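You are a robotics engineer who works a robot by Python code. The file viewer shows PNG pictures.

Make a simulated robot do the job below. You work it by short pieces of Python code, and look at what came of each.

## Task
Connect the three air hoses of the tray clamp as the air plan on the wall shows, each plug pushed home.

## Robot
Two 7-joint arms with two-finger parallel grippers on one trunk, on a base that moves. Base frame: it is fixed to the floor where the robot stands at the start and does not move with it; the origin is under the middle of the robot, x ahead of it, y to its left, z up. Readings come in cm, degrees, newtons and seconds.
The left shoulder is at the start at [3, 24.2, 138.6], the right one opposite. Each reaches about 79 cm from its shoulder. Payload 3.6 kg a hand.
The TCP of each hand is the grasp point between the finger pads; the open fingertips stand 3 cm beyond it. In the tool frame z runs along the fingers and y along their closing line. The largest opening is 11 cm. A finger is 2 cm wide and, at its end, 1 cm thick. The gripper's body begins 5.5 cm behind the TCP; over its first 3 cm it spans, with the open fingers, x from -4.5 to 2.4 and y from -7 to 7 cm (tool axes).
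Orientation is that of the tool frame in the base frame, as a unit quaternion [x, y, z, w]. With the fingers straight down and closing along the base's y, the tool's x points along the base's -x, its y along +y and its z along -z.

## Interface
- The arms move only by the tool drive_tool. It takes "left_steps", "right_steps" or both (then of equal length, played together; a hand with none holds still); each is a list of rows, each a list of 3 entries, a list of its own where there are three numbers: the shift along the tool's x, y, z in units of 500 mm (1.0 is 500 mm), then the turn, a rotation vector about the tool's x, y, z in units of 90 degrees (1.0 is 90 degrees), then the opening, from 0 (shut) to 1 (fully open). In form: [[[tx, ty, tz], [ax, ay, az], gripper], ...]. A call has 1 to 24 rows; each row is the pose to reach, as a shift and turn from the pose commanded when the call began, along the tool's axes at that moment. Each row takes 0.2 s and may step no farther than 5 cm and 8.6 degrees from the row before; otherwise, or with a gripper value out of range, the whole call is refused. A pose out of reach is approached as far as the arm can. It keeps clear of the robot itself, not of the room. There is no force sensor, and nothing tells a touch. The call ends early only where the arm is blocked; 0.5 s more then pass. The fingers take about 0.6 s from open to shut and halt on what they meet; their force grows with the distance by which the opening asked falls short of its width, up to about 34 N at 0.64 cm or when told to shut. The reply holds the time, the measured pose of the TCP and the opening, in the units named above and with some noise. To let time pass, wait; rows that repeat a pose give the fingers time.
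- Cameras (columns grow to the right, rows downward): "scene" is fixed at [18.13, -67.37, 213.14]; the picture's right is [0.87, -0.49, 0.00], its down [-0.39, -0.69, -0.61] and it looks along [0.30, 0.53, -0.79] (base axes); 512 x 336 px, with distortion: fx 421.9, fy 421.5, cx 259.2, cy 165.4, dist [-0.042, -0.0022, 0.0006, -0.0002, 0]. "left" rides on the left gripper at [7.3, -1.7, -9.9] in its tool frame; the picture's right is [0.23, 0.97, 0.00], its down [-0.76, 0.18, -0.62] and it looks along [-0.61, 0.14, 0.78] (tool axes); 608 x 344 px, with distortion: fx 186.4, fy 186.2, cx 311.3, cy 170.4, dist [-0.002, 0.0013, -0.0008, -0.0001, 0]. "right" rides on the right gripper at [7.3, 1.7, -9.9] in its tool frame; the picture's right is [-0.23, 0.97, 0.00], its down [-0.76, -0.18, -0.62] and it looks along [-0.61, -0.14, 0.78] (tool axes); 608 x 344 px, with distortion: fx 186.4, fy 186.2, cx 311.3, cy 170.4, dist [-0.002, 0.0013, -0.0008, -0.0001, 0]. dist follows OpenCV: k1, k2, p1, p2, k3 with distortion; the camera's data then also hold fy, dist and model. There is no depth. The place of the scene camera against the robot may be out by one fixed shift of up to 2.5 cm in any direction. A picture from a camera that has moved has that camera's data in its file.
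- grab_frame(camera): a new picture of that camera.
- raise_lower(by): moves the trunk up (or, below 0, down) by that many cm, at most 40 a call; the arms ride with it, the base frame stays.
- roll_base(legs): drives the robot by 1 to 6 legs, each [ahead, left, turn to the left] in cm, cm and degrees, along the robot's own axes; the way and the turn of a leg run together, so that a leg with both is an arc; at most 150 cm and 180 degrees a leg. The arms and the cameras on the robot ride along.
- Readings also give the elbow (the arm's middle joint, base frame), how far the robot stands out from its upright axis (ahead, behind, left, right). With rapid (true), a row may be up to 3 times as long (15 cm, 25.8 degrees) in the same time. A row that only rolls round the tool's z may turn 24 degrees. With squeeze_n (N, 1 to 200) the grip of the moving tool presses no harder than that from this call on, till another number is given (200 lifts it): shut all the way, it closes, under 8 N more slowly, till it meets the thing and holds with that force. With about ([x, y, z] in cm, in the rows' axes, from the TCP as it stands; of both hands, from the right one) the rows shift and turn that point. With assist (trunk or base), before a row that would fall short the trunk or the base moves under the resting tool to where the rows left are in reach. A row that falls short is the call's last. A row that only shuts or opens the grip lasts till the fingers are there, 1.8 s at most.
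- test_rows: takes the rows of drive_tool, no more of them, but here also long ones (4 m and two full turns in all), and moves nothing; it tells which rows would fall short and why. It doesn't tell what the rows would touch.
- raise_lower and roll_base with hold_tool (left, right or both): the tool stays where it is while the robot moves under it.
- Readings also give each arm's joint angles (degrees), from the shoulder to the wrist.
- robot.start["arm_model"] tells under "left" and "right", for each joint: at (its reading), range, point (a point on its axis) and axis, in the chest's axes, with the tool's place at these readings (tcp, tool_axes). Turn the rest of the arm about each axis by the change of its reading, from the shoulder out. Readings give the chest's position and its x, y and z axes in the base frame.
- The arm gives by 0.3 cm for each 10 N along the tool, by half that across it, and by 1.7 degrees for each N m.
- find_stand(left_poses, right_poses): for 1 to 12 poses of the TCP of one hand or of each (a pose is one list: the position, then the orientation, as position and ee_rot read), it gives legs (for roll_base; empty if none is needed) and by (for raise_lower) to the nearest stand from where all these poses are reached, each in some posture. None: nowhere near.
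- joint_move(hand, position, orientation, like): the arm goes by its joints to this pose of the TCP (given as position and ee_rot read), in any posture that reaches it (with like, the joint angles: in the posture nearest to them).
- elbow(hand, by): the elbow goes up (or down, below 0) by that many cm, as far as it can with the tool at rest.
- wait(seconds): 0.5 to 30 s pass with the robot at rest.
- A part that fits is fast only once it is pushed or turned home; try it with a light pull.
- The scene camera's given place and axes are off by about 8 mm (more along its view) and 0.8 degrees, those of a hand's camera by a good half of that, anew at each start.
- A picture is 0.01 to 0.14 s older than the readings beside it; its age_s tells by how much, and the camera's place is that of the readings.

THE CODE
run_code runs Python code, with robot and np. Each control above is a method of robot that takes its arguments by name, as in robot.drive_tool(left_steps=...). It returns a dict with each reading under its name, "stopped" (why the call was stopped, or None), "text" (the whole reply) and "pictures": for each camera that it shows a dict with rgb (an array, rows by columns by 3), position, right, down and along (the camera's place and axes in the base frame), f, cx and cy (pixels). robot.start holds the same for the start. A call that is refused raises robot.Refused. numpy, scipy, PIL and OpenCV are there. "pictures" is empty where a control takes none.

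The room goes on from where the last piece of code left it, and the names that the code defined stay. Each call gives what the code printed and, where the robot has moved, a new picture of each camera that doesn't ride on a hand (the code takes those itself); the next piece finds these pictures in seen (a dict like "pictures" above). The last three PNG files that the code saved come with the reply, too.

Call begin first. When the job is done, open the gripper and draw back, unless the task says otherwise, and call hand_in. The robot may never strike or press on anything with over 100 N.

Request:
begin()

```text
The code runs in /workdir/runs/start0.
t: 0.0
left_position: [29.56, 18.48, 119.14]
left_ee_rot: [-0.002, 1.0, 0.0, 0.0]
left_grip_width: 10.99
left_joint angles: [85.6, 51.9, -84.5, 137.8, -129.4, 114.1, -131.8]
left_elbow: [24.19, 46.64, 136.63]
right_position: [39.01, -52.68, 117.09]
right_ee_rot: [0.0, 1.0, 0.0, -0.001]
right_grip_width: 10.99
right_joint angles: [67.5, -1.4, 67.1, 91.9, 57.8, 144.4, 41.8]
right_elbow: [31.81, -26.04, 127.02]
trunk travel left (down, up): [-50.0, 26.3]
robot x, y, heading: [-0.01, -0.24, -0.0]
stands out: [44.9, 27.2, 53.4, 59.7]
chest position: [1.02, 0.0, 138.73]
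chest axes: [[0.9996, 0.0, -0.0282], [0.0, 1.0, 0.0], [0.0282, 0.0, 0.9996]]
at 0 s; pictures: scene
```

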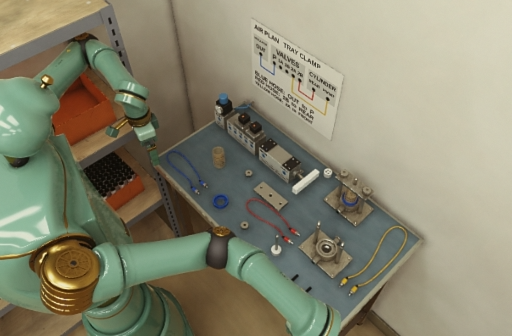

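```python
from PIL import Image
import json
print({k:(v if k not in('pictures',) else None) for k,v in robot.start.items()})
def save(p,name,s=2):
    im=Image.fromarray(p['rgb']); im=im.resize((int(im.width*s),int(im.height*s)),Image.LANCZOS); im.save(name)
for c in ['scene','left','right']:
    r=robot.grab_frame(camera=c)
    p=r['pictures'][c]
    print(c,{k:v for k,v in p.items() if k!='rgb'})
    save(p,c+'.png',3 if c=='scene' else 2)
```

```text
{'stopped': None, 'text': 't: 0.0\nleft_position: [29.56, 18.48, 119.14]\nleft_ee_rot: [-0.002, 1.0, 0.0, 0.0]\nleft_grip_width: 10.99\nleft_joint angles: [85.6, 51.9, -84.5, 137.8, -129.4, 114.1, -131.8]\nleft_elbow: [24.19, 46.64, 136.63]\nright_position: [39.01, -52.68, 117.09]\nright_ee_rot: [0.0, 1.0, 0.0, -0.001]\nright_grip_width: 10.99\nright_joint angles: [67.5, -1.4, 67.1, 91.9, 57.8, 144.4, 41.8]\nright_elbow: [31.81, -26.04, 127.02]\ntrunk travel left (down, up): [-50.0, 26.3]\nrobot x, y, heading: [-0.01, -0.24, -0.0]\nstands out: [44.9, 27.2, 53.4, 59.7]\nchest position: [1.02, 0.0, 138.73]\nchest axes: [[0.9996, 0.0, -0.0282], [0.0, 1.0, 0.0], [0.0282, 0.0, 0.9996]]', 't': 0.0, 'left_position': [29.56, 18.48, 119.14], 'left_ee_rot': [-0.002, 1.0, 0.0, 0.0], 'left_grip_width': 10.99, 'left_joint angles': [85.6, 51.9, -84.5, 137.8, -129.4, 114.1, -131.8], 'left_elbow': [24.19, 46.64, 136.63], 'right_position': [39.01, -52.68, 117.09], 'right_ee_rot': [0.0, 1.0, 0.0, -0.001], 'right_grip_width': 10.99, 'right_joint angles': [67.5, -1.4, 67.1, 91.9, 57.8, 144.4, 41.8], 'right_elbow': [31.81, -26.04, 127.02], 'trunk travel left (down, up)': [-50.0, 26.3], 'robot x, y, heading': [-0.01, -0.24, -0.0], 'stands out': [44.9, 27.2, 53.4, 59.7], 'chest position': [1.02, 0.0, 138.73], 'chest axes': [[0.9996, 0.0, -0.0282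], [0.0, 1.0, 0.0], [0.0282, 0.0, 0.9996]], 'pictures': None, 'arm_model': {'left': {'at': [85.63, 51.94, -84.49, 137.81, -129.45, 114.1, -131.83], 'range': [[-66.0, 170.0], [-23.0, 147.0], [-147.0, 147.0], [2.0, 144.0], [-164.0, 164.0], [-164.0, 164.0], [-172.0, 172.0]], 'point': [[1.94, 17.37, 0.02], [1.94, 24.17, 0.02], [7.7, 31.54, -0.41], [23.42, 46.95, -1.33], [27.01, 37.99, -0.8], [28.47, 18.5, 0.36], [28.62, 18.49, -5.14]], 'axis': [[0.0, -1.0, 0.0], [0.0758, 0.0, 0.9971], [-0.6147, -0.7874, 0.0467], [0.0, -0.0593, -0.9982], [-0.0743, 0.9955, -0.0591], [0.6297, 0.5801, 0.5167], [-0.0269, 0.001, 0.9996]], 'slides': [False, False, False, False, False, False, False], 'tcp': [28.98, 18.48, -18.63], 'tool_axes': [[-0.9996, -0.0032, -0.0269], [-0.0031, 1.0, -0.0011], [0.0269, -0.001, -0.9996]]}, 'right': {'at': [67.53, -1.37, 67.06, 91.89, 57.79, 144.44, 41.85], 'range': [[-66.0, 170.0], [-23.0, 147.0], [-147.0, 147.0], [2.0, 144.0], [-164.0, 164.0], [-164.0, 164.0], [-172.0, 172.0]], 'point': [[1.94, -17.36, 0.03], [1.94, -24.17, 0.03], [10.59, -23.94, -3.55], [31.26, -26.11, -10.86], [35.25, -34.61, -8.58], [37.97, -52.65, -1.45], [38.12, -52.65, -6.95]], 'axis': [[0.0, -1.0, 0.0], [-0.3819, 0.0, -0.9242], [0.924, 0.0238, -0.3818], [-0.3431, -0.3896, -0.8547], [0.1386, -0.9209, 0.3642], [0.5917, -0.6452, -0.4834], [0.0283, -0.0003, -0.9996]], 'slides': [False, False, False, False, False, False, False], 'tcp': [38.5, -52.66, -20.44], 'tool_axes': [[-0.9996, -0.0001, -0.0283], [0.0, 1.0, -0.0003], [0.0283, -0.0003, -0.9996]]}}}
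scene {'position': array([ 18.13, -67.37, 213.14]), 'right': array([ 0.8689, -0.495 ,  0.    ]), 'down': array([-0.3929, -0.6898, -0.6082]), 'along': array([ 0.301 ,  0.5284, -0.7938]), 'f': 421.9, 'cx': 259.2, 'cy': 165.4, 'fy': 421.5, 'dist': array([-0.042 , -0.0022,  0.0006, -0.0002,  0.    ]), 'model': 'radial', 'age_s': 0.093}
left {'position': array([ 22.22,  16.63, 129.07]), 'right': array([-2.304e-01,  9.731e-01, -7.000e-04]), 'down': array([0.762 , 0.1808, 0.6219]), 'along': array([ 0.6052,  0.1428, -0.7831]), 'f': 186.4, 'cx': 311.3, 'cy': 170.4, 'fy': 186.2, 'dist': array([-0.002 ,  0.0013, -0.0008, -0.0001,  0.    ]), 'model': 'radial', 'age_s': 0.096}
right {'position': array([ 31.88, -51.  , 126.98]), 'right': array([ 0.2284,  0.9736, -0.001 ]), 'down': array([ 0.7625, -0.1782,  0.622 ]), 'along': array([ 0.6054, -0.1429, -0.783 ]), 'f': 186.4, 'cx': 311.3, 'cy': 170.4, 'fy': 186.2, 'dist': array([-0.002 ,  0.0013, -0.0008, -0.0001,  0.    ]), 'model': 'radial', 'age_s': 0.085}
at 0 s; pictures: scene.png, left.png, right.png
```

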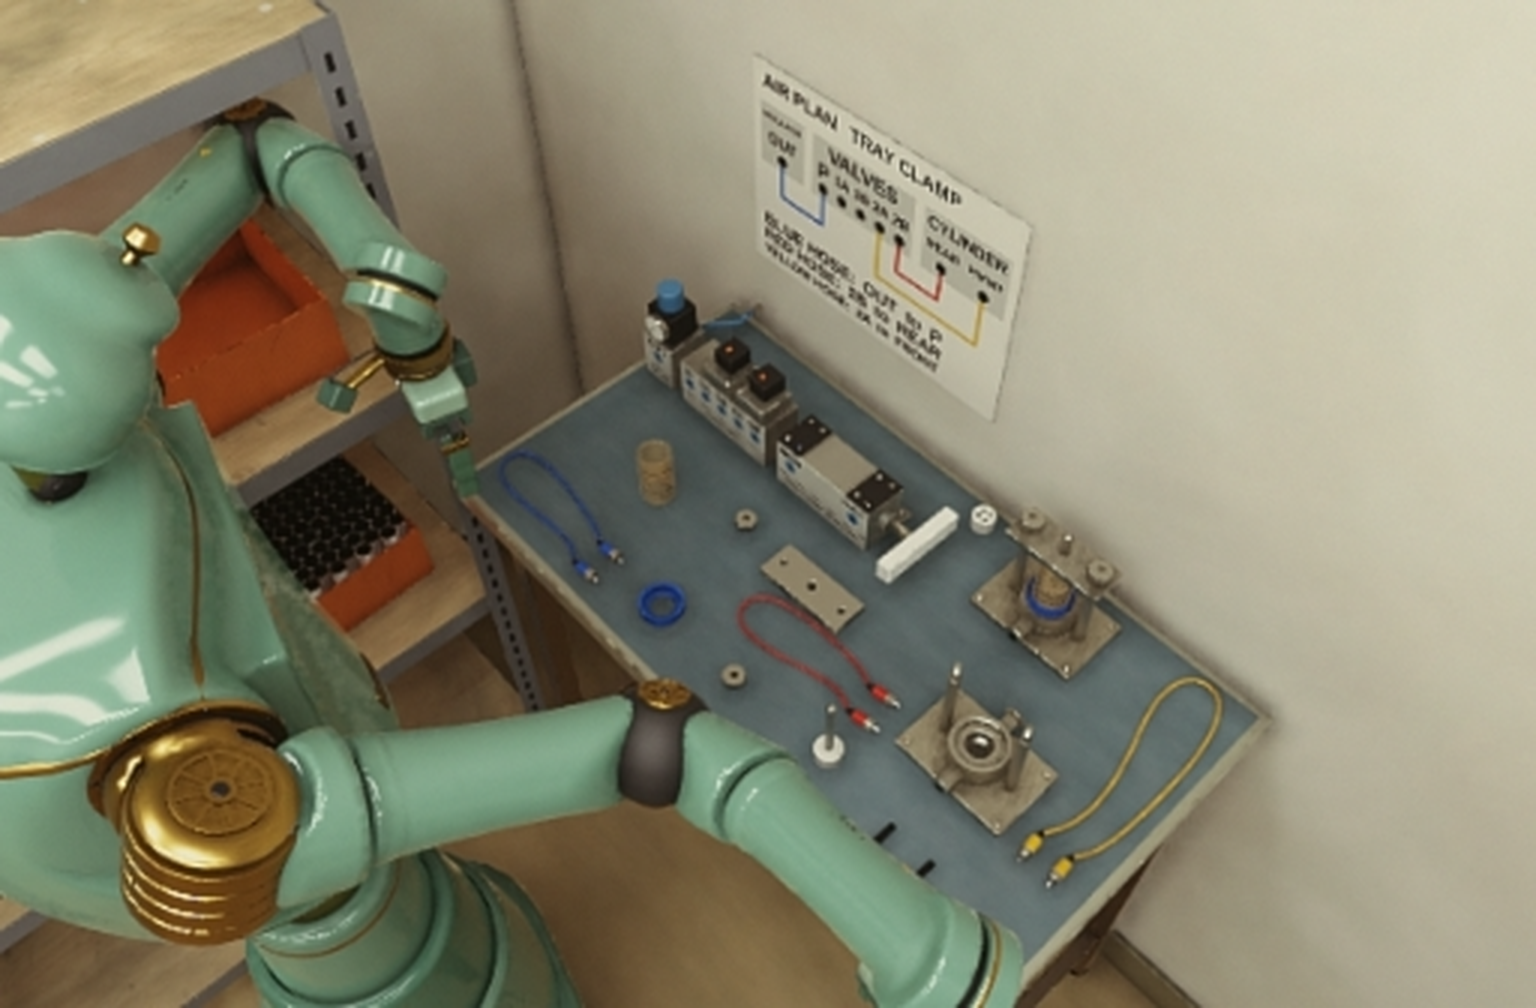

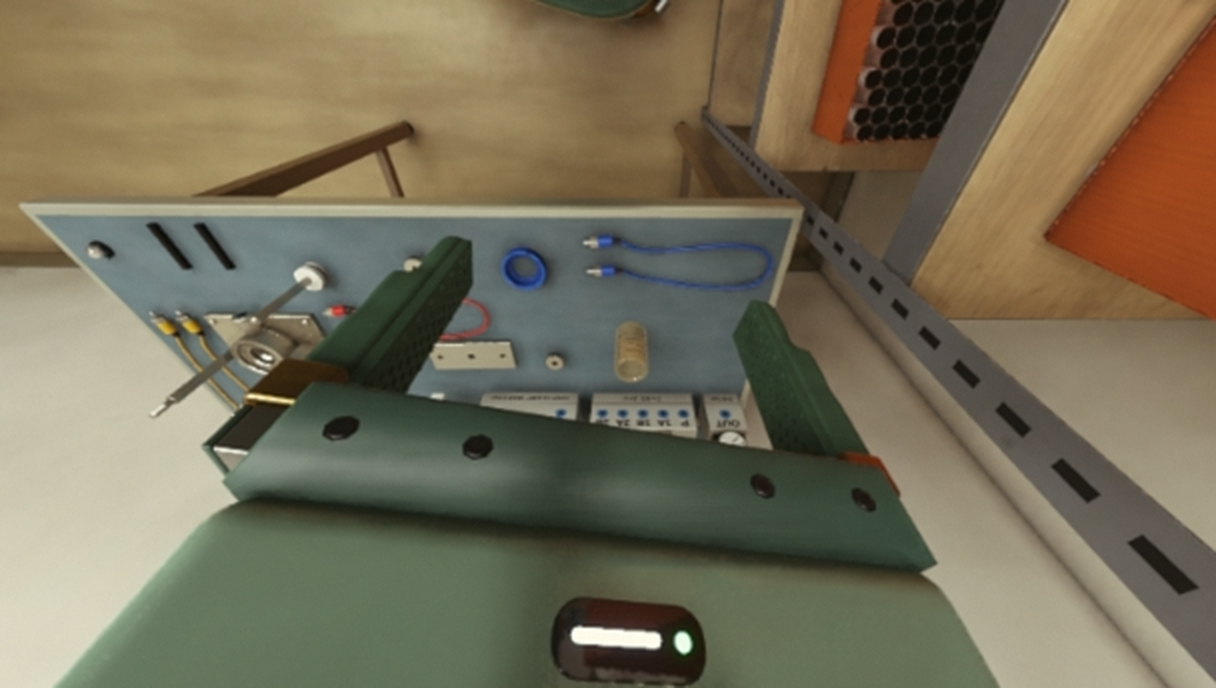

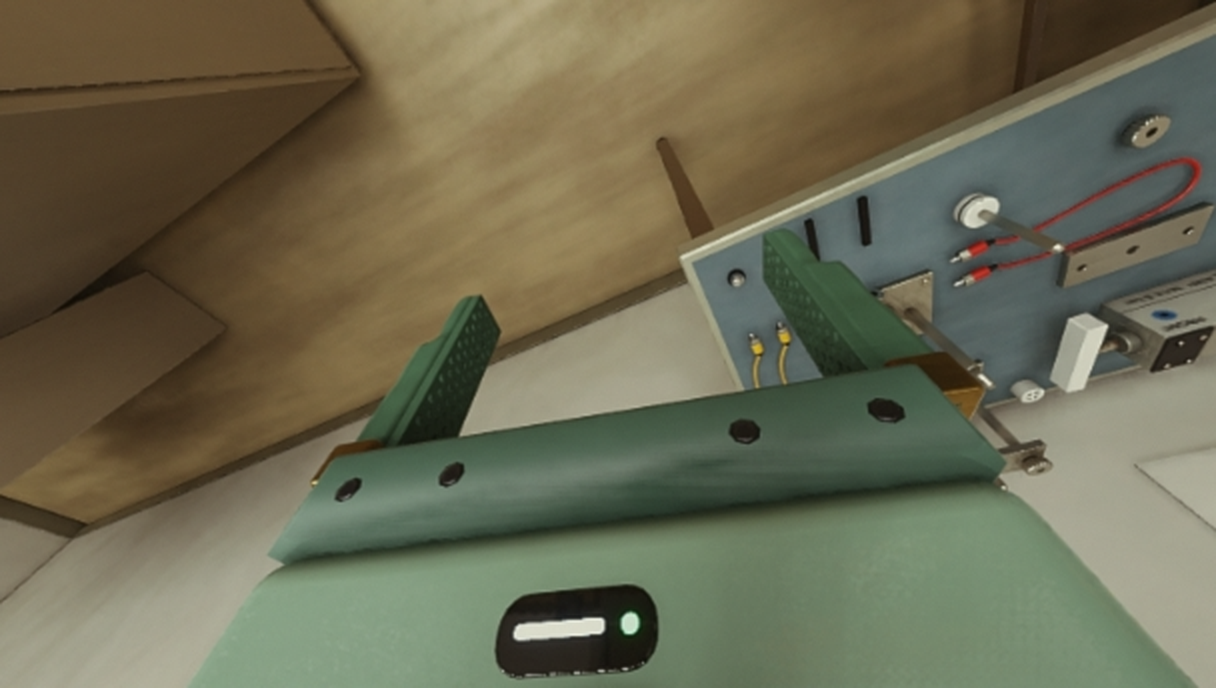

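```python
import cv2
from scipy.spatial.transform import Rotation as Rot
np.set_printoptions(precision=2,suppress=True,linewidth=160)
def KK(p): return np.array([[p['f'],0,p['cx']],[0,p.get('fy',p['f']),p['cy']],[0,0,1.]])
def RR(p):
    M=np.array([p['right'],p['down'],p['along']],float).T
    u,s,vt=np.linalg.svd(M); return u@vt
def ray(p,uv,s=1):
    uv=(np.array(uv,float)+0.5)/s-0.5
    n=cv2.undistortPoints(uv.reshape(1,1,2),KK(p),np.array(p['dist'],float)).ravel()
    d=RR(p)@np.array([n[0],n[1],1.]); return np.array(p['position'],float),d/np.linalg.norm(d)
def proj(p,X,s=1):
    X=np.atleast_2d(np.array(X,float)); c=(X-p['position'])@RR(p)
    uv=cv2.projectPoints(c.reshape(-1,1,3),np.zeros(3),np.zeros(3),KK(p),np.array(p['dist'],float))[0].reshape(-1,2)
    return (uv+0.5)*s-0.5
def tri(rays):
    A=np.zeros((3,3));b=np.zeros(3)
    for o,d in rays:
        M=np.eye(3)-np.outer(d,d);A+=M;b+=M@o
    X=np.linalg.solve(A,b)
    return X,[round(float(np.linalg.norm(np.cross(X-o,d))),2) for o,d in rays]
def onz(r,z):
    o,d=r; return o+d*(z-o[2])/d[2]
def onx(r,x):
    o,d=r; return o+d*(x-o[0])/d[0]
def grab(c): return robot.grab_frame(camera=c)['pictures'][c]
S0,L0,R0=grab('scene'),grab('left'),grab('right')
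print('ring',tri([ray(S0,(661,604),3),ray(L0,(524,269),2)]))
print('screw',tri([ray(S0,(828,750),3),ray(L0,(310,277),2),ray(R0,(976,211),2)]))
print('screw',tri([ray(L0,(310,277),2),ray(R0,(976,211),2)]))
print('corner',tri([ray(L0,(20,204),2),ray(R0,(681,256),2)]))
print('redplug',tri([ray(S0,(858,718),3),ray(L0,(342,311),2),ray(R0,(980,248),2)]))
print('OUT',tri([ray(S0,(658,356),3),ray(L0,(725,414),2)]))
print('P',tri([ray(S0,(690,385),3),ray(L0,(683,414),2)]))
print('REAR',tri([ray(S0,(790,467),3),ray(L0,(561,413),2)]))
print('FRONT',tri([ray(S0,(853,519),3),ray(R0,(1163,315),2)]))
```

```text
ring (array([46.11,  9.6 , 87.22]), [0.12, 0.12])
screw (array([ 53.84, -16.74,  86.87]), [0.63, 0.09, 0.59])
screw (array([ 54.2 , -17.1 ,  86.59]), [0.08, 0.08])
corner (array([ 53.  , -48.78,  84.8 ]), [0.12, 0.12])
redplug (array([ 59.01, -14.52,  86.24]), [0.5, 0.08, 0.46])
OUT (array([62.21, 42.4 , 90.89]), [0.13, 0.13])
P (array([63.64, 35.93, 90.8 ]), [0.05, 0.05])
REAR (array([68.13, 17.56, 90.6 ]), [0.05, 0.05])
FRONT (array([71.68,  7.41, 89.33]), [0.47, 0.47])
at 0 s; pictures: none, as the robot has not moved
```

```python
def topmap(p,z,x0,x1,y0,y1,res=10,name='top.png',grid=10):
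    xs=np.arange(x1,x0,-1/res); ys=np.arange(y1,y0,-1/res)
    Xg,Yg=np.meshgrid(xs,ys,indexing='ij')
    P=np.stack([Xg.ravel(),Yg.ravel(),np.full(Xg.size,z)],1)
    c=(P-p['position'])@RR(p)
    xn=c[:,0]/c[:,2];yn=c[:,1]/c[:,2];k1,k2,p1,p2,k3=p['dist'];r2=xn**2+yn**2
    rad=1+k1*r2+k2*r2**2
    u=(xn*rad+2*p1*xn*yn+p2*(r2+2*xn**2))*p['f']+p['cx']; v=(yn*rad+p1*(r2+2*yn**2)+2*p2*xn*yn)*p['fy']+p['cy']
    u[c[:,2]<0.1]=-10
    im=cv2.remap(p['rgb'],u.reshape(Xg.shape).astype(np.float32),v.reshape(Xg.shape).astype(np.float32),cv2.INTER_CUBIC)
    im=np.ascontiguousarray(im)
    if grid:
        for x in np.arange(np.ceil(x0/grid)*grid,x1,grid):
            r=int((x1-x)*res);cv2.line(im,(0,r),(im.shape[1],r),(255,255,0),1);cv2.putText(im,'%g'%x,(2,r-2),0,0.45,(255,255,255),1)
        for y in np.arange(np.ceil(y0/grid)*grid,y1,grid):
            cc=int((y1-y)*res);cv2.line(im,(cc,0),(cc,im.shape[0]),(255,255,0),1);cv2.putText(im,'%g'%y,(cc+2,12),0,0.45,(255,255,255),1)
    Image.fromarray(im).save(name)
topmap(S0,85.5,20,110,-65,65)
for n,uv in dict(backleft=(745,305),backright=(1272,717),frontleft=(468,478)).items(): print(n,onz(ray(S0,uv,3),85.3))
print(onz(ray(L0,(803,205),2),85.3),onz(ray(L0,(20,204),2),85.3))
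im=Image.fromarray(S0['rgb']).crop((235,5,360,150)).resize((1000,1160),Image.BICUBIC); im.save('plan.png')
```

```text
backleft [79.7 50.5 85.3]
backright [ 99.59 -37.1   85.3 ]
frontleft [33.33 40.29 85.3 ]
[31.55 40.28 85.3 ] [ 52.51 -47.98  85.3 ]
at 0 s; pictures: top.png, plan.png
```

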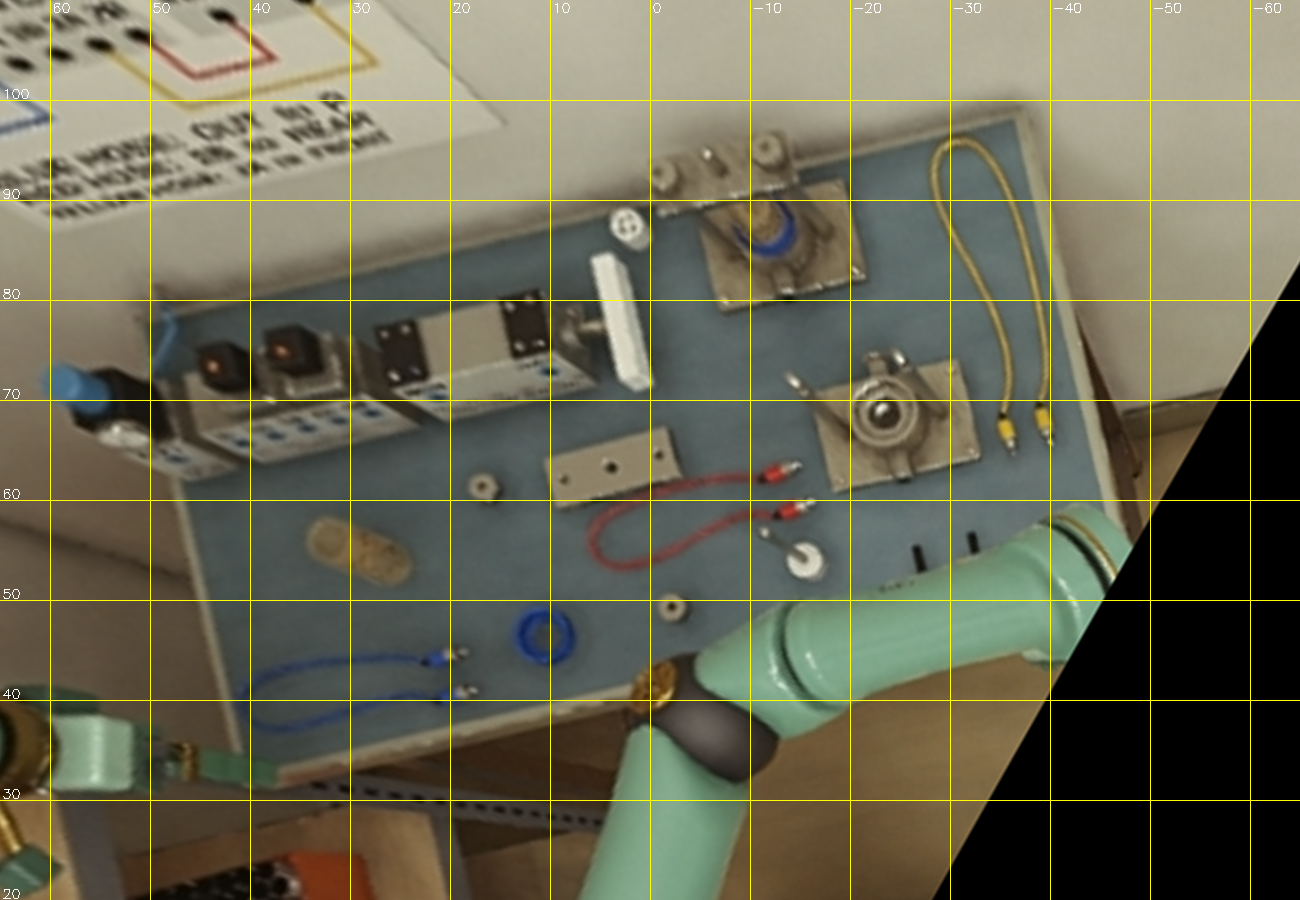

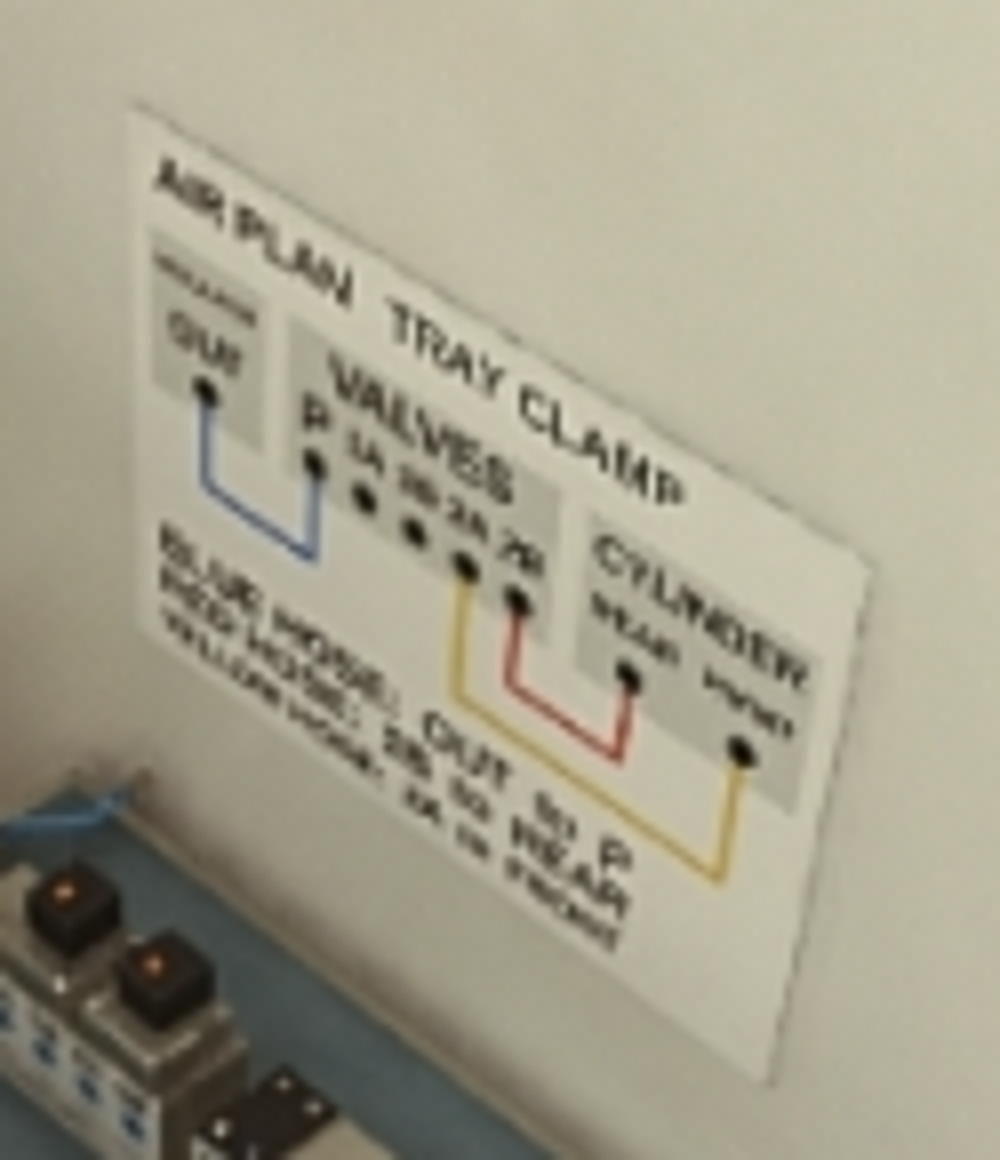

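```python
TH=np.radians(13.35)
W=Rot.from_euler('z',TH).as_matrix()  # table axes in base
def T(X): return np.array(X,float)@W   # base->table (u,v,z)
def B(U): return np.array(U,float)@W.T
foot=onz(ray(L0,(707,112),2),0); print('shelf foot',foot,T(foot))
# post lines -> vertical planes
def vline(rs):
    A=[];b=[]
    for o,d in rs:
        n=np.array([-d[1],d[0]]);n/=np.linalg.norm(n);A.append(n);b.append(n@o[:2])
    return np.linalg.lstsq(np.array(A),np.array(b),rcond=None)[0]
q=vline([ray(L0,(1160,565),2),ray(L0,(965,373),2),ray(S0,(330,62),3),ray(S0,(520,665),3)]);print('post',q,T([*q,0]))
o,d=ray(S0,(322,15),3);t=(q-o[:2])@d[:2]/(d[:2]@d[:2]);top=o+t*d;print('top',top)
print(T(onz(ray(S0,(0,172),3),top[2])))
print('elbow',T(robot.start['left_elbow']))
for n,uv,z in [('filter base',(657,490),85.3),('nut1',(745,520),86),('nut2',(734,676),86),('ring',(661,604),86),('screw',(828,750),86),('plate',(812,586),86),('fix',(980,745),88)]:
    print(n,T(onz(ray(S0,uv,3),z)))
print('filter top',T(tri([ray(S0,(654,452),3),ray(L0,(631,367),2)])[0]))
print('screw top',T(tri([ray(S0,(832,708),3),ray(R0,(1058,249),2)])[0]))
print('post top',T(tri([ray(S0,(958,667),3),ray(R0,(990,383),2)])[0]))
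print(robot.find_stand(left_poses=[[*B([64,27,93]),*Rot.from_matrix(W@Rot.from_euler('y',150,degrees=True).as_matrix()).as_quat()]]))
```

```text
shelf foot [31.59 44.36  0.  ] [40.98 35.87  0.  ]
post [32.32 39.59] [40.59 31.05  0.  ]
top [ 32.97  39.5  151.92]
[ 11.58  29.26 151.92]
elbow [ 34.31  39.79 136.63]
filter base [58.33 13.33 85.3 ]
nut1 [63.02  1.72 86.  ]
nut2 [ 47.24 -13.88  86.  ]
ring [47.39 -0.69 86.  ]
screw [ 48.61 -27.83  86.  ]
plate [ 62.3  -11.09  86.  ]
fix [ 60.34 -39.34  88.  ]
filter top [57.68 12.13 94.14]
screw top [ 49.05 -28.25  95.71]
post top [ 59.92 -35.22  99.89]
{'stopped': None, 'text': 'legs: []\nby: -10.0', 'legs': [], 'by': -10.0, 'pictures': {}}
at 0 s; pictures: scene
```

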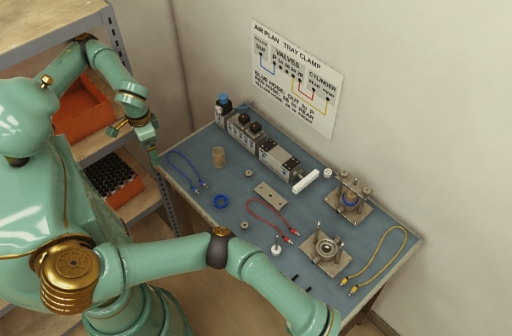

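```python
def crop(p,box,s,name,marks=None):
    im=Image.fromarray(p['rgb']).crop(box); im=im.resize((int(im.width*s),int(im.height*s)),Image.BICUBIC)
    a=np.array(im)
    if marks is not None:
        for uv in marks:
            x=(uv[0]-box[0]+0.5)*s-0.5;y=(uv[1]-box[1]+0.5)*s-0.5
            cv2.drawMarker(a,(int(round(x)),int(round(y))),(255,0,255),cv2.MARKER_CROSS,12,1)
    Image.fromarray(a).save(name)
crop(S0,(0,0,200,260),5,'a.png',proj(S0,[robot.start['left_elbow'],robot.start['left_position'],foot,[3,24.2,138.6]]))
crop(L0,(330,0,608,344),4,'b.png')
```

```text
at 0 s; pictures: a.png, b.png
```

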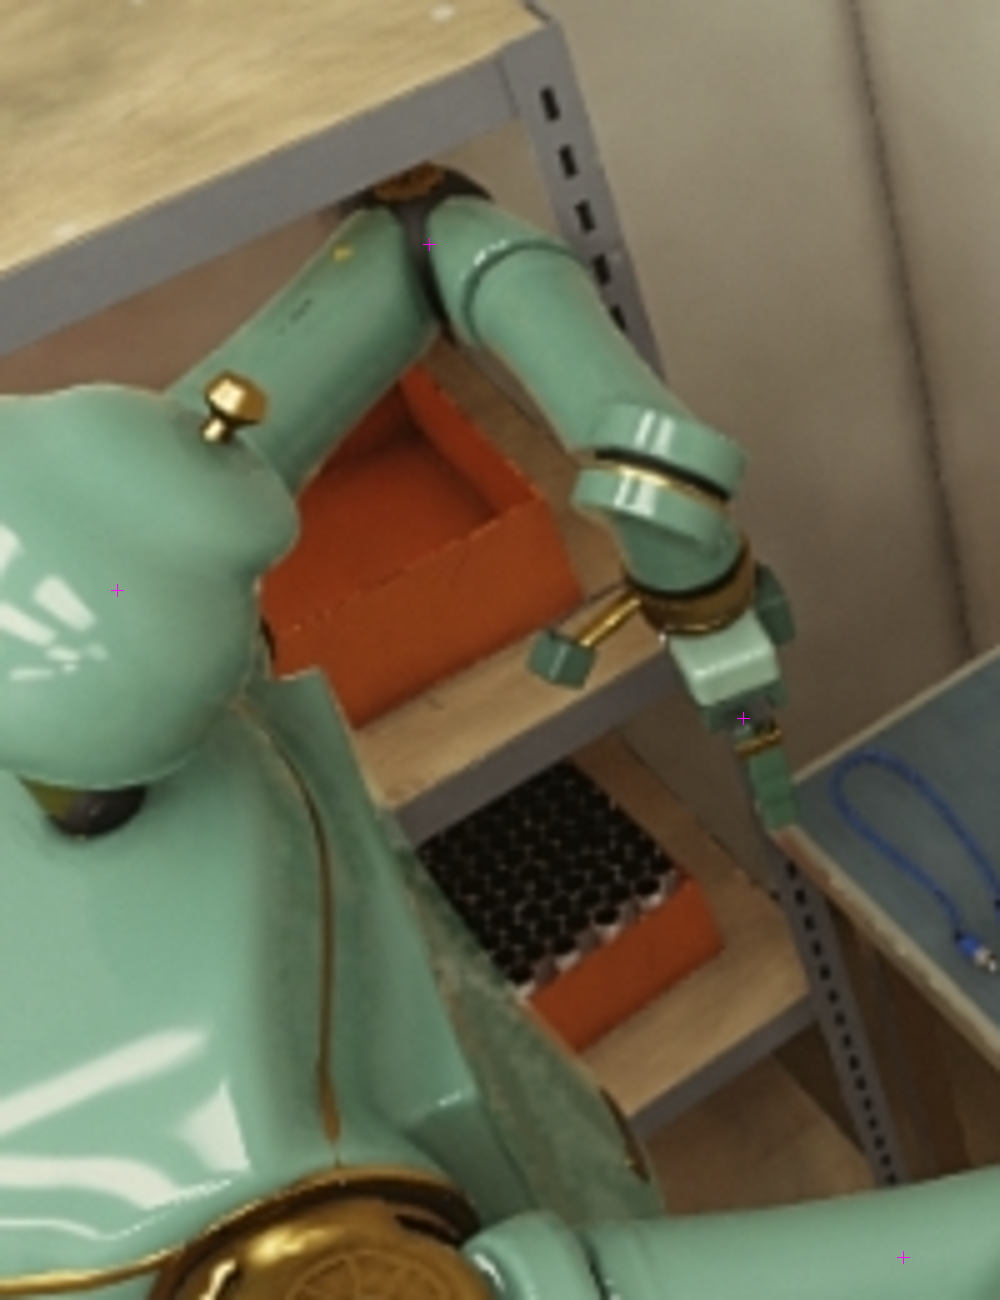

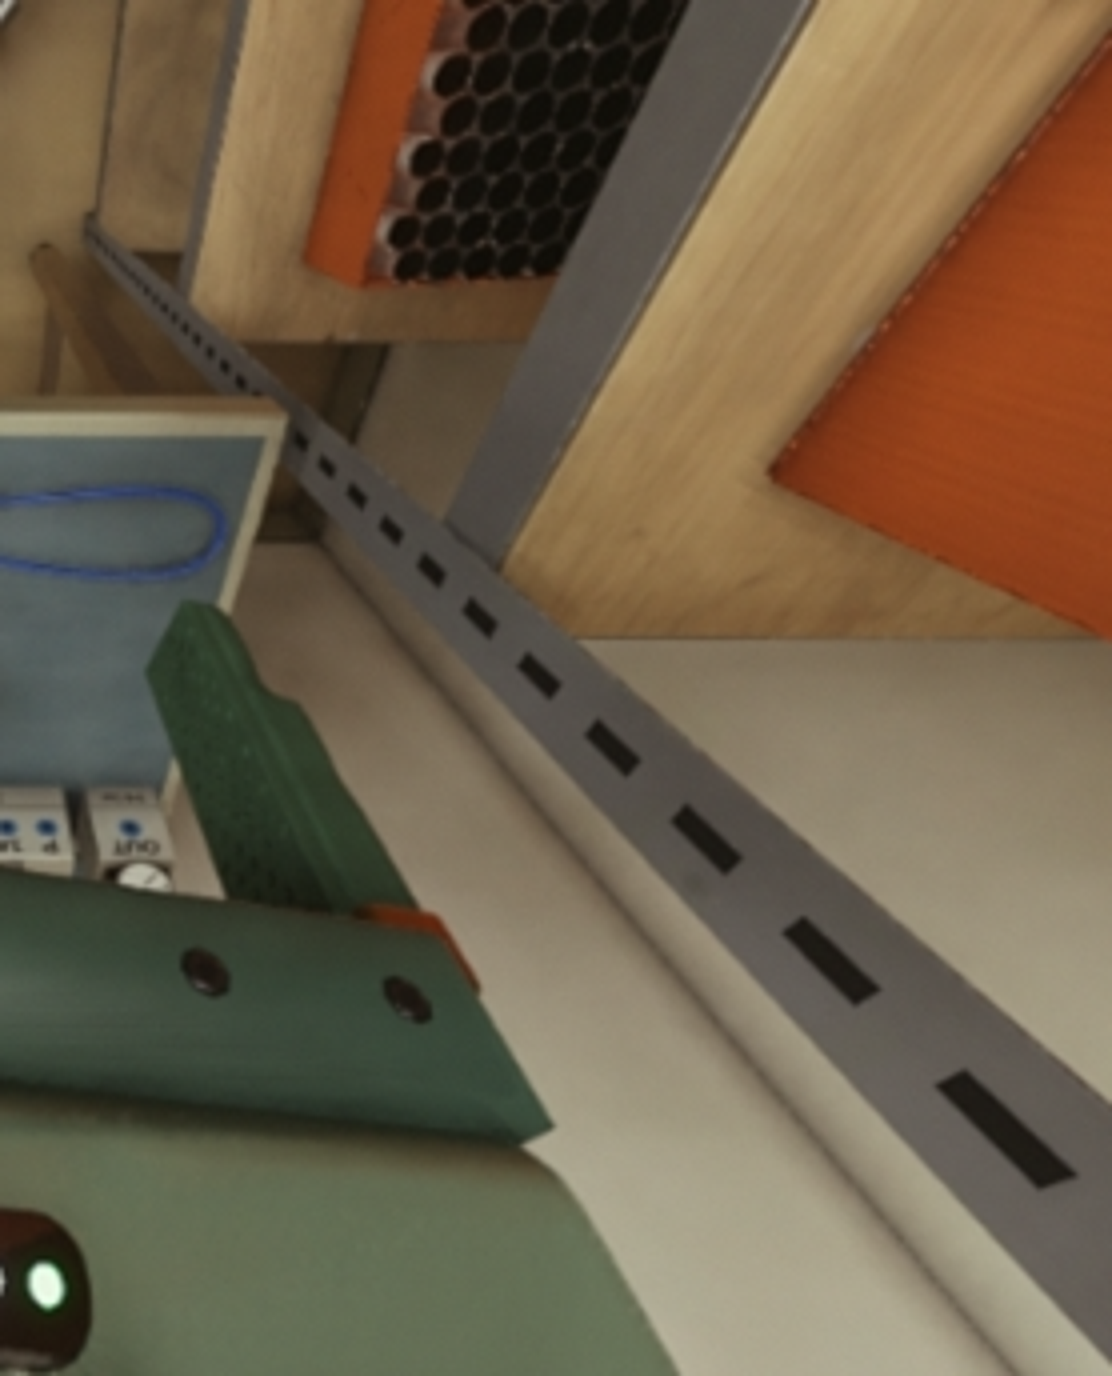

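```python
last={}
cmd={}
def upd(r,reset=False):
    global last
    if 'left_position' in r: last=r
    if reset:
        for h in('left','right'): cmd[h]=[np.array(last[h+'_position'],float),Rot.from_quat(last[h+'_ee_rot']).as_matrix()]
    return r
grip={'left':1.0,'right':1.0}
def st(r=None):
    r=r or last
    print('t',r['t'],'stopped',r['stopped'],'base',r['robot x, y, heading'],'chest',r['chest position'])
    for h in('left','right'):
        R=W.T@Rot.from_quat(r[h+'_ee_rot']).as_matrix()
        print(h,'T',T(r[h+'_position']),'z',R[:,2],'x',R[:,0],'w',r[h+'_grip_width'],'elb',T(r[h+'_elbow']),r[h+'_joint angles'])
r=upd(robot.roll_base(legs=[[0,-14,0]]),True); st()
L1,R1=grab('left'),grab('right'); save(L1,'left.png');save(R1,'right.png')
```

```text
t 2.1 stopped None base [-0.07, -14.11, -0.1] chest [0.9, -13.97, 138.61]
left T [ 29.9   -2.43 119.21] z [ 0.  0. -1.] x [-0.97  0.23  0.  ] w 10.99 elb [ 31.44  26.31 136.32] [85.6, 51.9, -84.5, 137.7, -129.4, 114.1, -131.9]
right T [ 22.58 -73.92 117.1 ] z [-0.  0. -1.] x [-0.97  0.23  0.  ] w 10.99 elb [ 21.88 -46.54 127.16] [67.5, -1.3, 67.0, 91.8, 57.8, 144.5, 41.9]
at 2 s; pictures: scene, left.png, right.png
```

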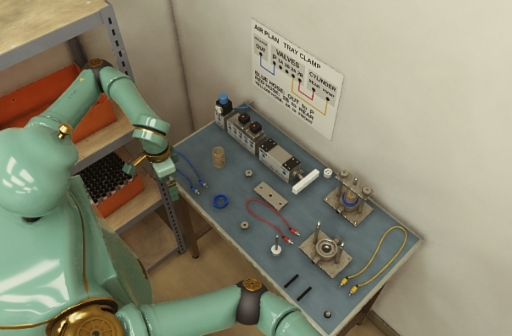

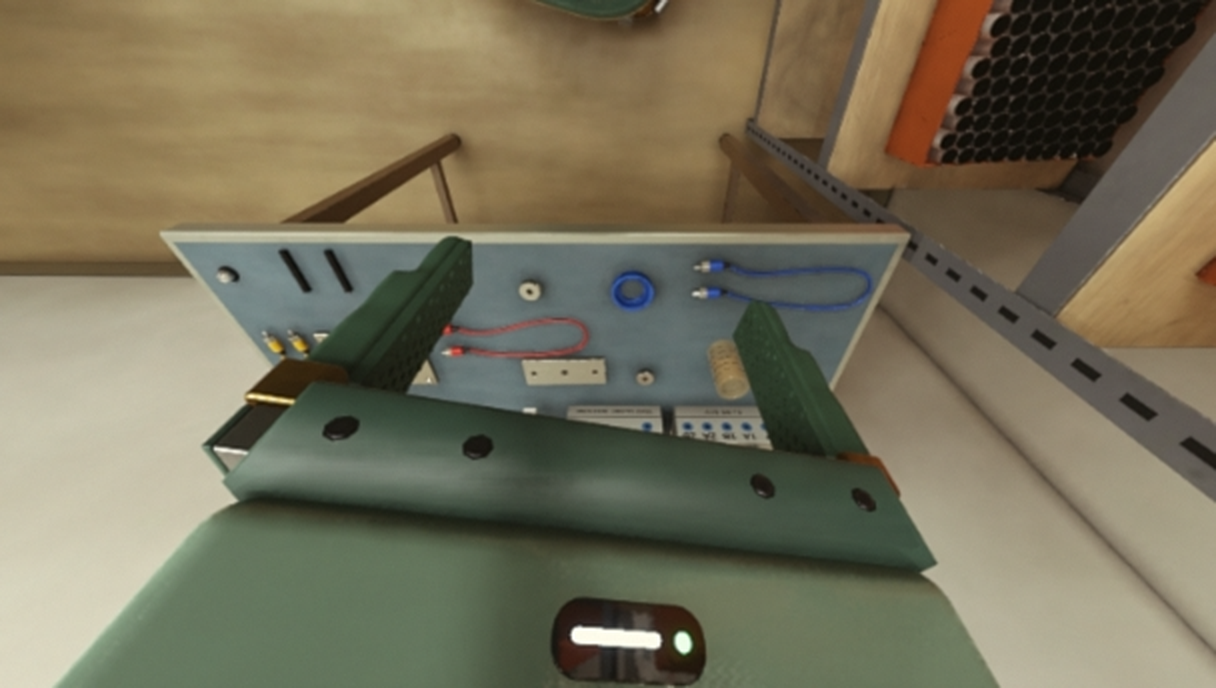

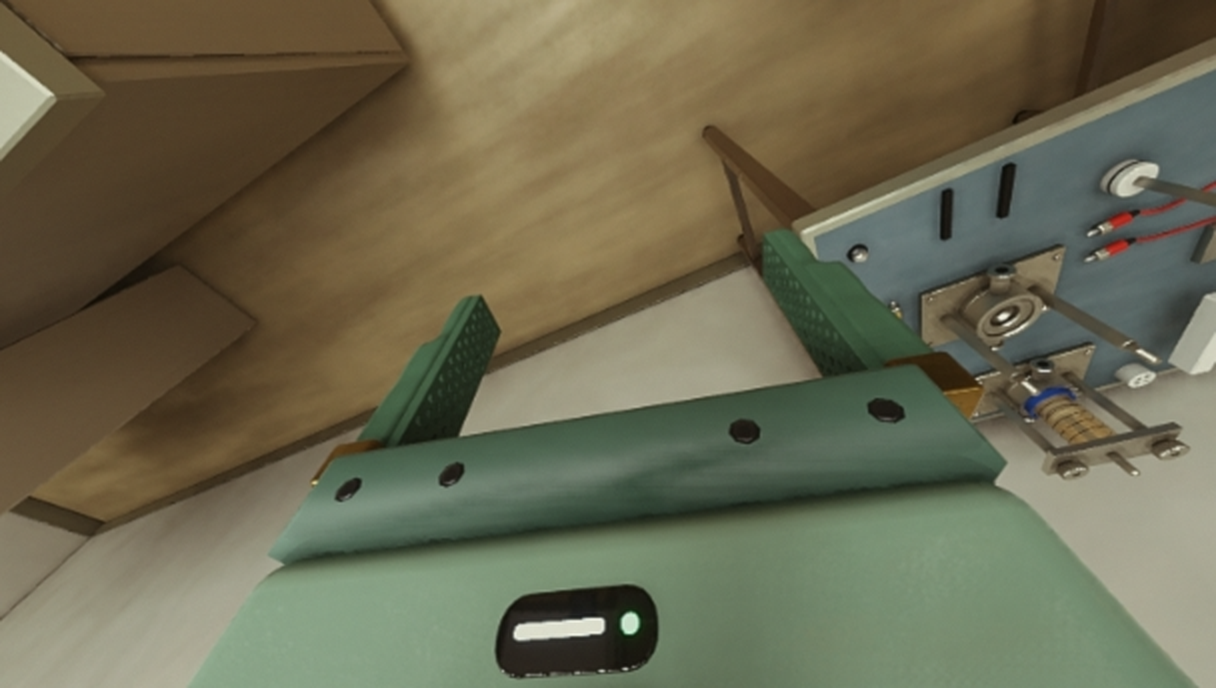

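```python
def tt(*a):
    X,e=tri(list(a)); return T(X),e
print('foot',tt(ray(L0,(707,112),2),ray(L1,(750,122),2)))
print('midboard corner',tt(ray(L0,(886,262),2),ray(L1,(1015,291),2)))
print('box corner',tt(ray(L0,(1045,236),2),ray(L1,(1196,277),2)))
print('table FL',tt(ray(L0,(803,207),2),ray(L1,(910,234),2)))
print('table FR',tt(ray(L0,(20,204),2),ray(L1,(160,232),2),ray(R0,(681,256),2),ray(R1,(792,227),2)))
print('cardbox',tt(ray(R0,(358,75),2),ray(R1,(408,60),2)))
print('cardflap',tt(ray(R0,(226,327),2),ray(R1,(258,323),2)))
print('leg',tt(ray(L0,(682,126),2),ray(L1,(725,137),2)))
o,d=ray(R1,(55,97),2);print('white corner ray',T(o),T(d))
def Rtool(yaw,tilt,roll=0):
    # table frame: forward dir yaw (deg from +u), fingers tilted forward from straight down
    return W@(Rot.from_euler('z',yaw,degrees=True)*Rot.from_euler('y',180-tilt,degrees=True)*Rot.from_euler('z',roll,degrees=True)).as_matrix()
def mkrows(h,path,g=None):
    p0,R0_=cmd[h]; rows=[]
    for i,(p,R) in enumerate(path):
        gg=grip[h] if g is None else (g[i] if hasattr(g,'__len__') else g)
        rows.append([list(map(float,R0_.T@(p-p0)/50)),list(map(float,Rot.from_matrix(R0_.T@R).as_rotvec()/(np.pi/2))),float(gg)])
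    return rows
def interp(a,b,n,smooth=False):
    rv=Rot.from_matrix(a[1].T@b[1]).as_rotvec(); out=[]
    for i in range(1,n+1):
        s=i/n
        if smooth: s=0.5-0.5*np.cos(np.pi*s)
        out.append((a[0]+(b[0]-a[0])*s,a[1]@Rot.from_rotvec(rv*s).as_matrix()))
    return out
def nsteps(a,b,dp,da):
    return max(1,int(np.ceil(np.linalg.norm(b[0]-a[0])/dp)),int(np.ceil(np.degrees(Rot.from_matrix(a[1].T@b[1]).magnitude())/da)))
def play(paths,g=None,**kw):
    n=len(next(iter(paths.values())))
    for k in range(0,n,20):
        args={}
        for h,pa in paths.items(): args[h+'_steps']=mkrows(h,pa[k:k+20],None if g is None else g.get(h))
        r=upd(robot.drive_tool(**args,**kw))
        for h,pa in paths.items():
            cmd[h]=[pa[k:k+20][-1][0].copy(),pa[k:k+20][-1][1].copy()]
            if g and g.get(h) is not None: grip[h]=g[h]
        if r['stopped']:
            print('STOPPED',r['stopped']); upd(r,True); return r
        for h in paths:
            e=np.linalg.norm(np.array(r[h+'_position'])-cmd[h][0])
            if e>1.0: print('OFF',h,e,r['text'][:400]); return r
    return r
def go(h,U=None,R=None,g=None,dp=3.5,da=7,**kw):
    b=(cmd[h][0] if U is None else B(U),cmd[h][1] if R is None else R)
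    return play({h:interp(cmd[h],b,nsteps(cmd[h],b,dp,da))},None if g is None else {h:g},**kw)
def test(h,U,R,n=8):
    r=robot.test_rows(**{h+'_steps':mkrows(h,interp(cmd[h],(B(U),R),n))}); print(r['text']); return r
def pose(h): return T(last[h+'_position']),W.T@Rot.from_quat(last[h+'_ee_rot']).as_matrix()
test('left',[55,5,106],Rtool(0,30))
test('right',[50,-25,108],Rtool(0,30))
```

```text
foot (array([41.18, 36.44, -2.85]), [0.15, 0.15])
midboard corner (array([40.85, 34.78, 98.24]), [0.04, 0.04])
box corner (array([ 36.18,  40.72, 103.9 ]), [0.17, 0.17])
table FL (array([39.84, 31.27, 86.76]), [0.11, 0.11])
table FR (array([ 40.33, -60.03,  84.31]), [0.19, 0.23, 0.43, 0.61])
cardbox (array([  -5.21, -119.19,   12.28]), [0.04, 0.04])
cardflap (array([  27.11, -227.12,   14.89]), [0.48, 0.48])
leg (array([44.66, 28.83, -0.23]), [0.01, 0.01])
white corner ray [ 15.81 -70.61 127.  ] [-0.3  -0.73 -0.62]
every row is in reach
right hand would fall short: row 4, 5, 6, 7, 8 (row 4: joint 2, 3 at its end (1 is at the shoulder); short by 3.7 cm and 2.0 degrees; another posture of the arm reaches the last pose; with assist the robot looks for a place from which the rows are in reach)
at 2 s; pictures: scene
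```

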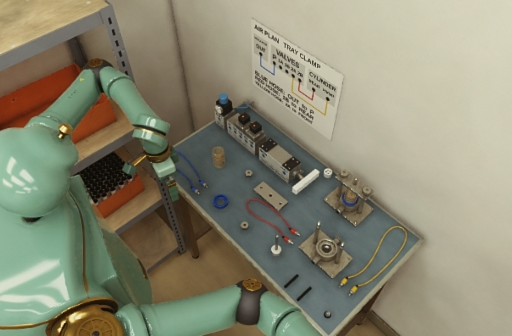

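```python
from scipy.optimize import least_squares
AM=robot.start['arm_model']
def chest(r=None):
    r=r or last
    M=np.array(r['chest axes'],float).T; u,s,vt=np.linalg.svd(M)
    return np.array(r['chest position'],float),u@vt
def fk(h,q,ch=None):
    m=AM[h]; c,C=ch or chest(); R=np.eye(3);t=np.zeros(3);pts=[]
    for i in range(7):
        a=np.array(m['axis'][i]);a=a/np.linalg.norm(a);p=np.array(m['point'][i])
        pts.append(R@p+t)
        Ri=cv2.Rodrigues(a*np.radians(q[i]-m['at'][i]))[0]
        t=R@(p-Ri@p)+t;R=R@Ri
    return c+C@(R@np.array(m['tcp'])+t),C@R@np.array(m['tool_axes']).T,[c+C@p for p in pts]
for h in('left','right'):
    p,R,pts=fk(h,last[h+'_joint angles']);print(p,last[h+'_position'],pts[3],last[h+'_elbow'],Rot.from_matrix(R).as_quat())
def ik(h,p,R,q0,ch=None,elb=None,w=0.002):
    rg=np.array(AM[h]['range']);lo,hi=rg[:,0]+3,rg[:,1]-3
    q0=np.clip(q0,lo+.1,hi-.1)
    def f(q):
        pp,RR_,pts=fk(h,q,ch)
        e=[pp-p,30*cv2.Rodrigues(R.T@RR_)[0].ravel(),w*(q-q0)]
        if elb is not None: e.append(0.01*(pts[3]-elb))
        return np.concatenate(e)
    s=least_squares(f,q0,bounds=(lo,hi),max_nfev=60)
    return s.x,np.linalg.norm(s.fun[:6]),fk(h,s.x,ch)[2]
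def allik(h,U,R,ch=None,n=25):
    rg=np.array(AM[h]['range']);rng=np.random.default_rng(0);out=[]
    for k in range(n):
        q,e,pts=ik(h,B(U),R,rng.uniform(rg[:,0],rg[:,1]),ch,w=0.0005)
        if e<0.1: out.append((np.minimum(q-rg[:,0],rg[:,1]-q).min(),q,T(pts[3])))
    out.sort(key=lambda a:-a[0])
    for m,q,e in out: print(round(m),q.round(),e.round())
    return out
print('right');o=allik('right',[50,-25,108],Rtool(0,30))
print('left');o=allik('left',[55,5,106],Rtool(0,30))
```

```text
[ 29.39   4.44 119.14] [29.65, 4.54, 119.21] [ 24.37  32.92 136.58] [24.51, 32.86, 136.32] [-0.  1. -0. -0.]
[ 38.73 -66.74 117.13] [39.04, -66.71, 117.1] [ 31.79 -40.18 126.88] [32.03, -40.23, 127.16] [ 0.  1. -0. -0.]
right
31 [ 63.   8. -75.  78.  63. -89.  80.] [ 21. -46. 124.]
29 [ 57.   6. -66.  78.  58. -94.  76.] [ 19. -45. 122.]
20 [  44.   -3.  -44.   78.   44. -102.   64.] [ 17. -39. 117.]
19 [  98.    1. -128.   78.   83.  -51.   94.] [ 25. -43. 140.]
19 [  82.    9. -103.   78. -145.   71. -130.] [ 23. -47. 133.]
19 [  42.   -4.  -42.   78.   41. -103.   62.] [ 16. -39. 117.]
14 [  39.   -9.  -34.   78.   35. -104.   56.] [ 15. -36. 116.]
11 [  76.   10.  -94.   78. -153.   77. -137.] [ 23. -47. 130.]
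8 [  74.   10.  -91.   78. -156.   79. -139.] [ 22. -47. 129.]
5 [  34.  -18.  -23.   78.   23. -103.   45.] [ 14. -32. 115.]
3 [ 33. -20. -19.  78. 136. 102. 158.] [ 14. -31. 115.]
3 [ 33. -20. -19.  78. 136. 102. 158.] [ 14. -31. 115.]
left
46 [  28.   33.  -25.   98.   54. -102.   69.] [ 23.  22. 116.]
46 [ 32.  40. -34.  98.  58. -97.  75.] [ 24.  24. 118.]
37 [  23.   14.   -4.   98.   42. -109.   52.] [ 20.  13. 111.]
36 [  23.   13.   -3.   98.   41. -109.   51.] [ 20.  13. 111.]
22 [  95.   49. -125.   98.   66.  -57.  101.] [ 32.  25. 138.]
22 [ 23.   3.   6.  98. 142. 110. 150.] [ 19.   8. 111.]
16 [  88.   51. -115.   98. -148.   62. -116.] [ 31.  26. 136.]
15 [  86.   52. -112.   98. -149.   64. -118.] [ 31.  27. 135.]
10 [ 102.   44. -137.   98.   65.  -50.  105.] [ 33.  23. 141.]
6 [  64.   53.  -82.   98. -158.   77. -133.] [ 29.  28. 129.]
at 2 s; pictures: none, as the robot has not moved
```

```python
def mkchest(u,v,phi,z):
    C=W@Rot.from_euler('z',phi,degrees=True).as_matrix()@Rot.from_euler('y',1.6,degrees=True).as_matrix()
    return B([u,v,z])+C[:,0]*1.0,C
qA=np.array([30,35,-30,98,56,-100,72.])
def chk(h,U,R,ch,q0=qA,elb=None):
    q,e,pts=ik(h,B(U),R,q0,ch,elb); print(h,U,'err %.1f'%e,q.round(),'elb',T(pts[3]).round()); return q
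for stand in [(10,-8,0,125),(12,-5,15,122),(14,-4,25,120)]:
    print(stand); ch=mkchest(*stand)
    chk('left',[66,27,92.5],Rtool(0,25),ch);chk('left',[66,11,92.5],Rtool(0,25),ch);chk('left',[66,-9,92.5],Rtool(0,25),ch)
    chk('left',[48,11,88],Rtool(-90,25),ch);chk('left',[57,-26,88],Rtool(-90,25),ch)
    chk('right',[66,20,92.5],Rtool(0,25),ch);chk('right',[66,1,92.5],Rtool(0,25),ch);chk('right',[45,11,88],Rtool(-90,25),ch);chk('right',[54,-26,88],Rtool(-90,25),ch);chk('right',[57,-50,88],Rtool(-180,25),ch);chk('right',[57,-50,88],Rtool(0,-25),ch)
```

```text
(10, -8, 0, 125)
left [66, 27, 92.5] err 0.0 [ 37.  37. -27.  83.  66. -94.  46.] elb [ 30.  34. 105.]
left [66, 11, 92.5] err 0.0 [  42.   22.  -40.   86.   59. -103.   67.] elb [ 34.  26. 104.]
left [66, -9, 92.5] err 0.0 [  52.   -4.  -52.   65.   49. -102.   80.] elb [ 38.  12. 106.]
left [48, 11, 88] err 0.0 [  20.   37.  -29.  107.   96. -106.  -20.] elb [ 23.  34. 101.]
left [57, -26, 88] err 0.0 [ 61. -20. -71.  34.  88. -73. -23.] elb [ 38.   3. 111.]
right [66, 20, 92.5] err 12.4 [ 71. -20. -90.  48.  67. -75.  95.] elb [ 40. -19. 115.]
right [66, 1, 92.5] err 0.0 [ 57. -20. -50.  43.  39. -92.  77.] elb [ 37. -19. 110.]
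right [45, 11, 88] err 16.8 [  25.  -20.  -50.   70.   36. -123.  169.] elb [ 26. -19. 100.]
right [54, -26, 88] err 0.0 [  22.  -20.   -4.   87.   11. -141.  141.] elb [ 26. -22.  99.]
right [57, -50, 88] err 1.1 [ 81.  -2. 117.  47. -89. -97. 169.] elb [ 43. -34. 118.]
right [57, -50, 88] err 0.0 [  53.   26.  -23.   39.   89. -146.   51.] elb [ 37. -45. 109.]
(12, -5, 15, 122)
left [66, 27, 92.5] err 0.0 [ 50.  17. -37.  74.  63. -99.  45.] elb [ 30.  32. 104.]
left [66, 11, 92.5] err 0.0 [  52.    2.  -49.   74.   58. -103.   64.] elb [ 33.  25. 104.]
left [66, -9, 92.5] err 0.9 [ 75. -20. -90.  48.  76. -82.  82.] elb [ 38.  13. 114.]
left [48, 11, 88] err 0.0 [  33.   20.  -42.  101.   98. -118.  -14.] elb [23. 32. 97.]
left [57, -26, 88] err 7.2 [ 66. -20. -90.  56.  95. -66. -13.] elb [ 37.  13. 110.]
right [66, 20, 92.5] err 2.0 [ 77. -20. -90.  33.  78. -85.  99.] elb [ 44.  -8. 115.]
right [66, 1, 92.5] err 0.0 [  49.    9.  -49.   85.   60. -122.  103.] elb [ 45. -24. 102.]
right [45, 11, 88] err 15.1 [  11.  -20.  -32.   89.   21. -136.  169.] elb [ 25. -14.  94.]
right [54, -26, 88] err 0.0 [  14.  -20.   14.  113.    7. -147.  130.] elb [ 28. -16.  94.]
right [57, -50, 88] err 0.0 [  21.   55.   -8.   72.  128. -161. -104.] elb [ 36. -50. 106.]
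right [57, -50, 88] err 0.0 [  30.   66.  -33.   72.  125. -133.   60.] elb [ 37. -52. 111.]
(14, -4, 25, 120)
left [66, 27, 92.5] err 0.0 [  56.    6.  -42.   68.   63. -100.   43.] elb [ 30.  31. 103.]
left [66, 11, 92.5] err 0.0 [  59.   -7.  -58.   67.   62. -100.   63.] elb [ 33.  25. 105.]
left [66, -9, 92.5] err 5.0 [ 74. -20. -90.  62.  75. -83.  85.] elb [ 37.  18. 112.]
left [48, 11, 88] err 0.0 [  38.   10.  -47.   97.  101. -125.  -12.] elb [23. 31. 96.]
left [57, -26, 88] err 11.4 [ 63. -20. -90.  68.  90. -67. -10.] elb [ 35.  17. 106.]
right [66, 20, 92.5] err 0.0 [  62.   -7.  -57.   58.   60. -115.  112.] elb [ 49.  -7. 106.]
right [66, 1, 92.5] err 0.0 [  33.    9.  -28.  104.   62. -146.  109.] elb [ 45. -20.  95.]
right [45, 11, 88] err 15.3 [   3.  -20.  -26.  103.   15. -141.  169.] elb [ 25. -13.  91.]
right [54, -26, 88] err 0.0 [  10.  -20.   25.  128.   12. -155.  128.] elb [ 29. -13.  91.]
right [57, -50, 88] err 0.0 [  30.   96.  -63.   85.  134.  -96. -140.] elb [ 41. -53. 121.]
right [57, -50, 88] err 0.0 [ 22.  96. -57.  85. 135. -95.  39.] elb [ 41. -53. 121.]
at 2 s; pictures: none, as the robot has not moved
```

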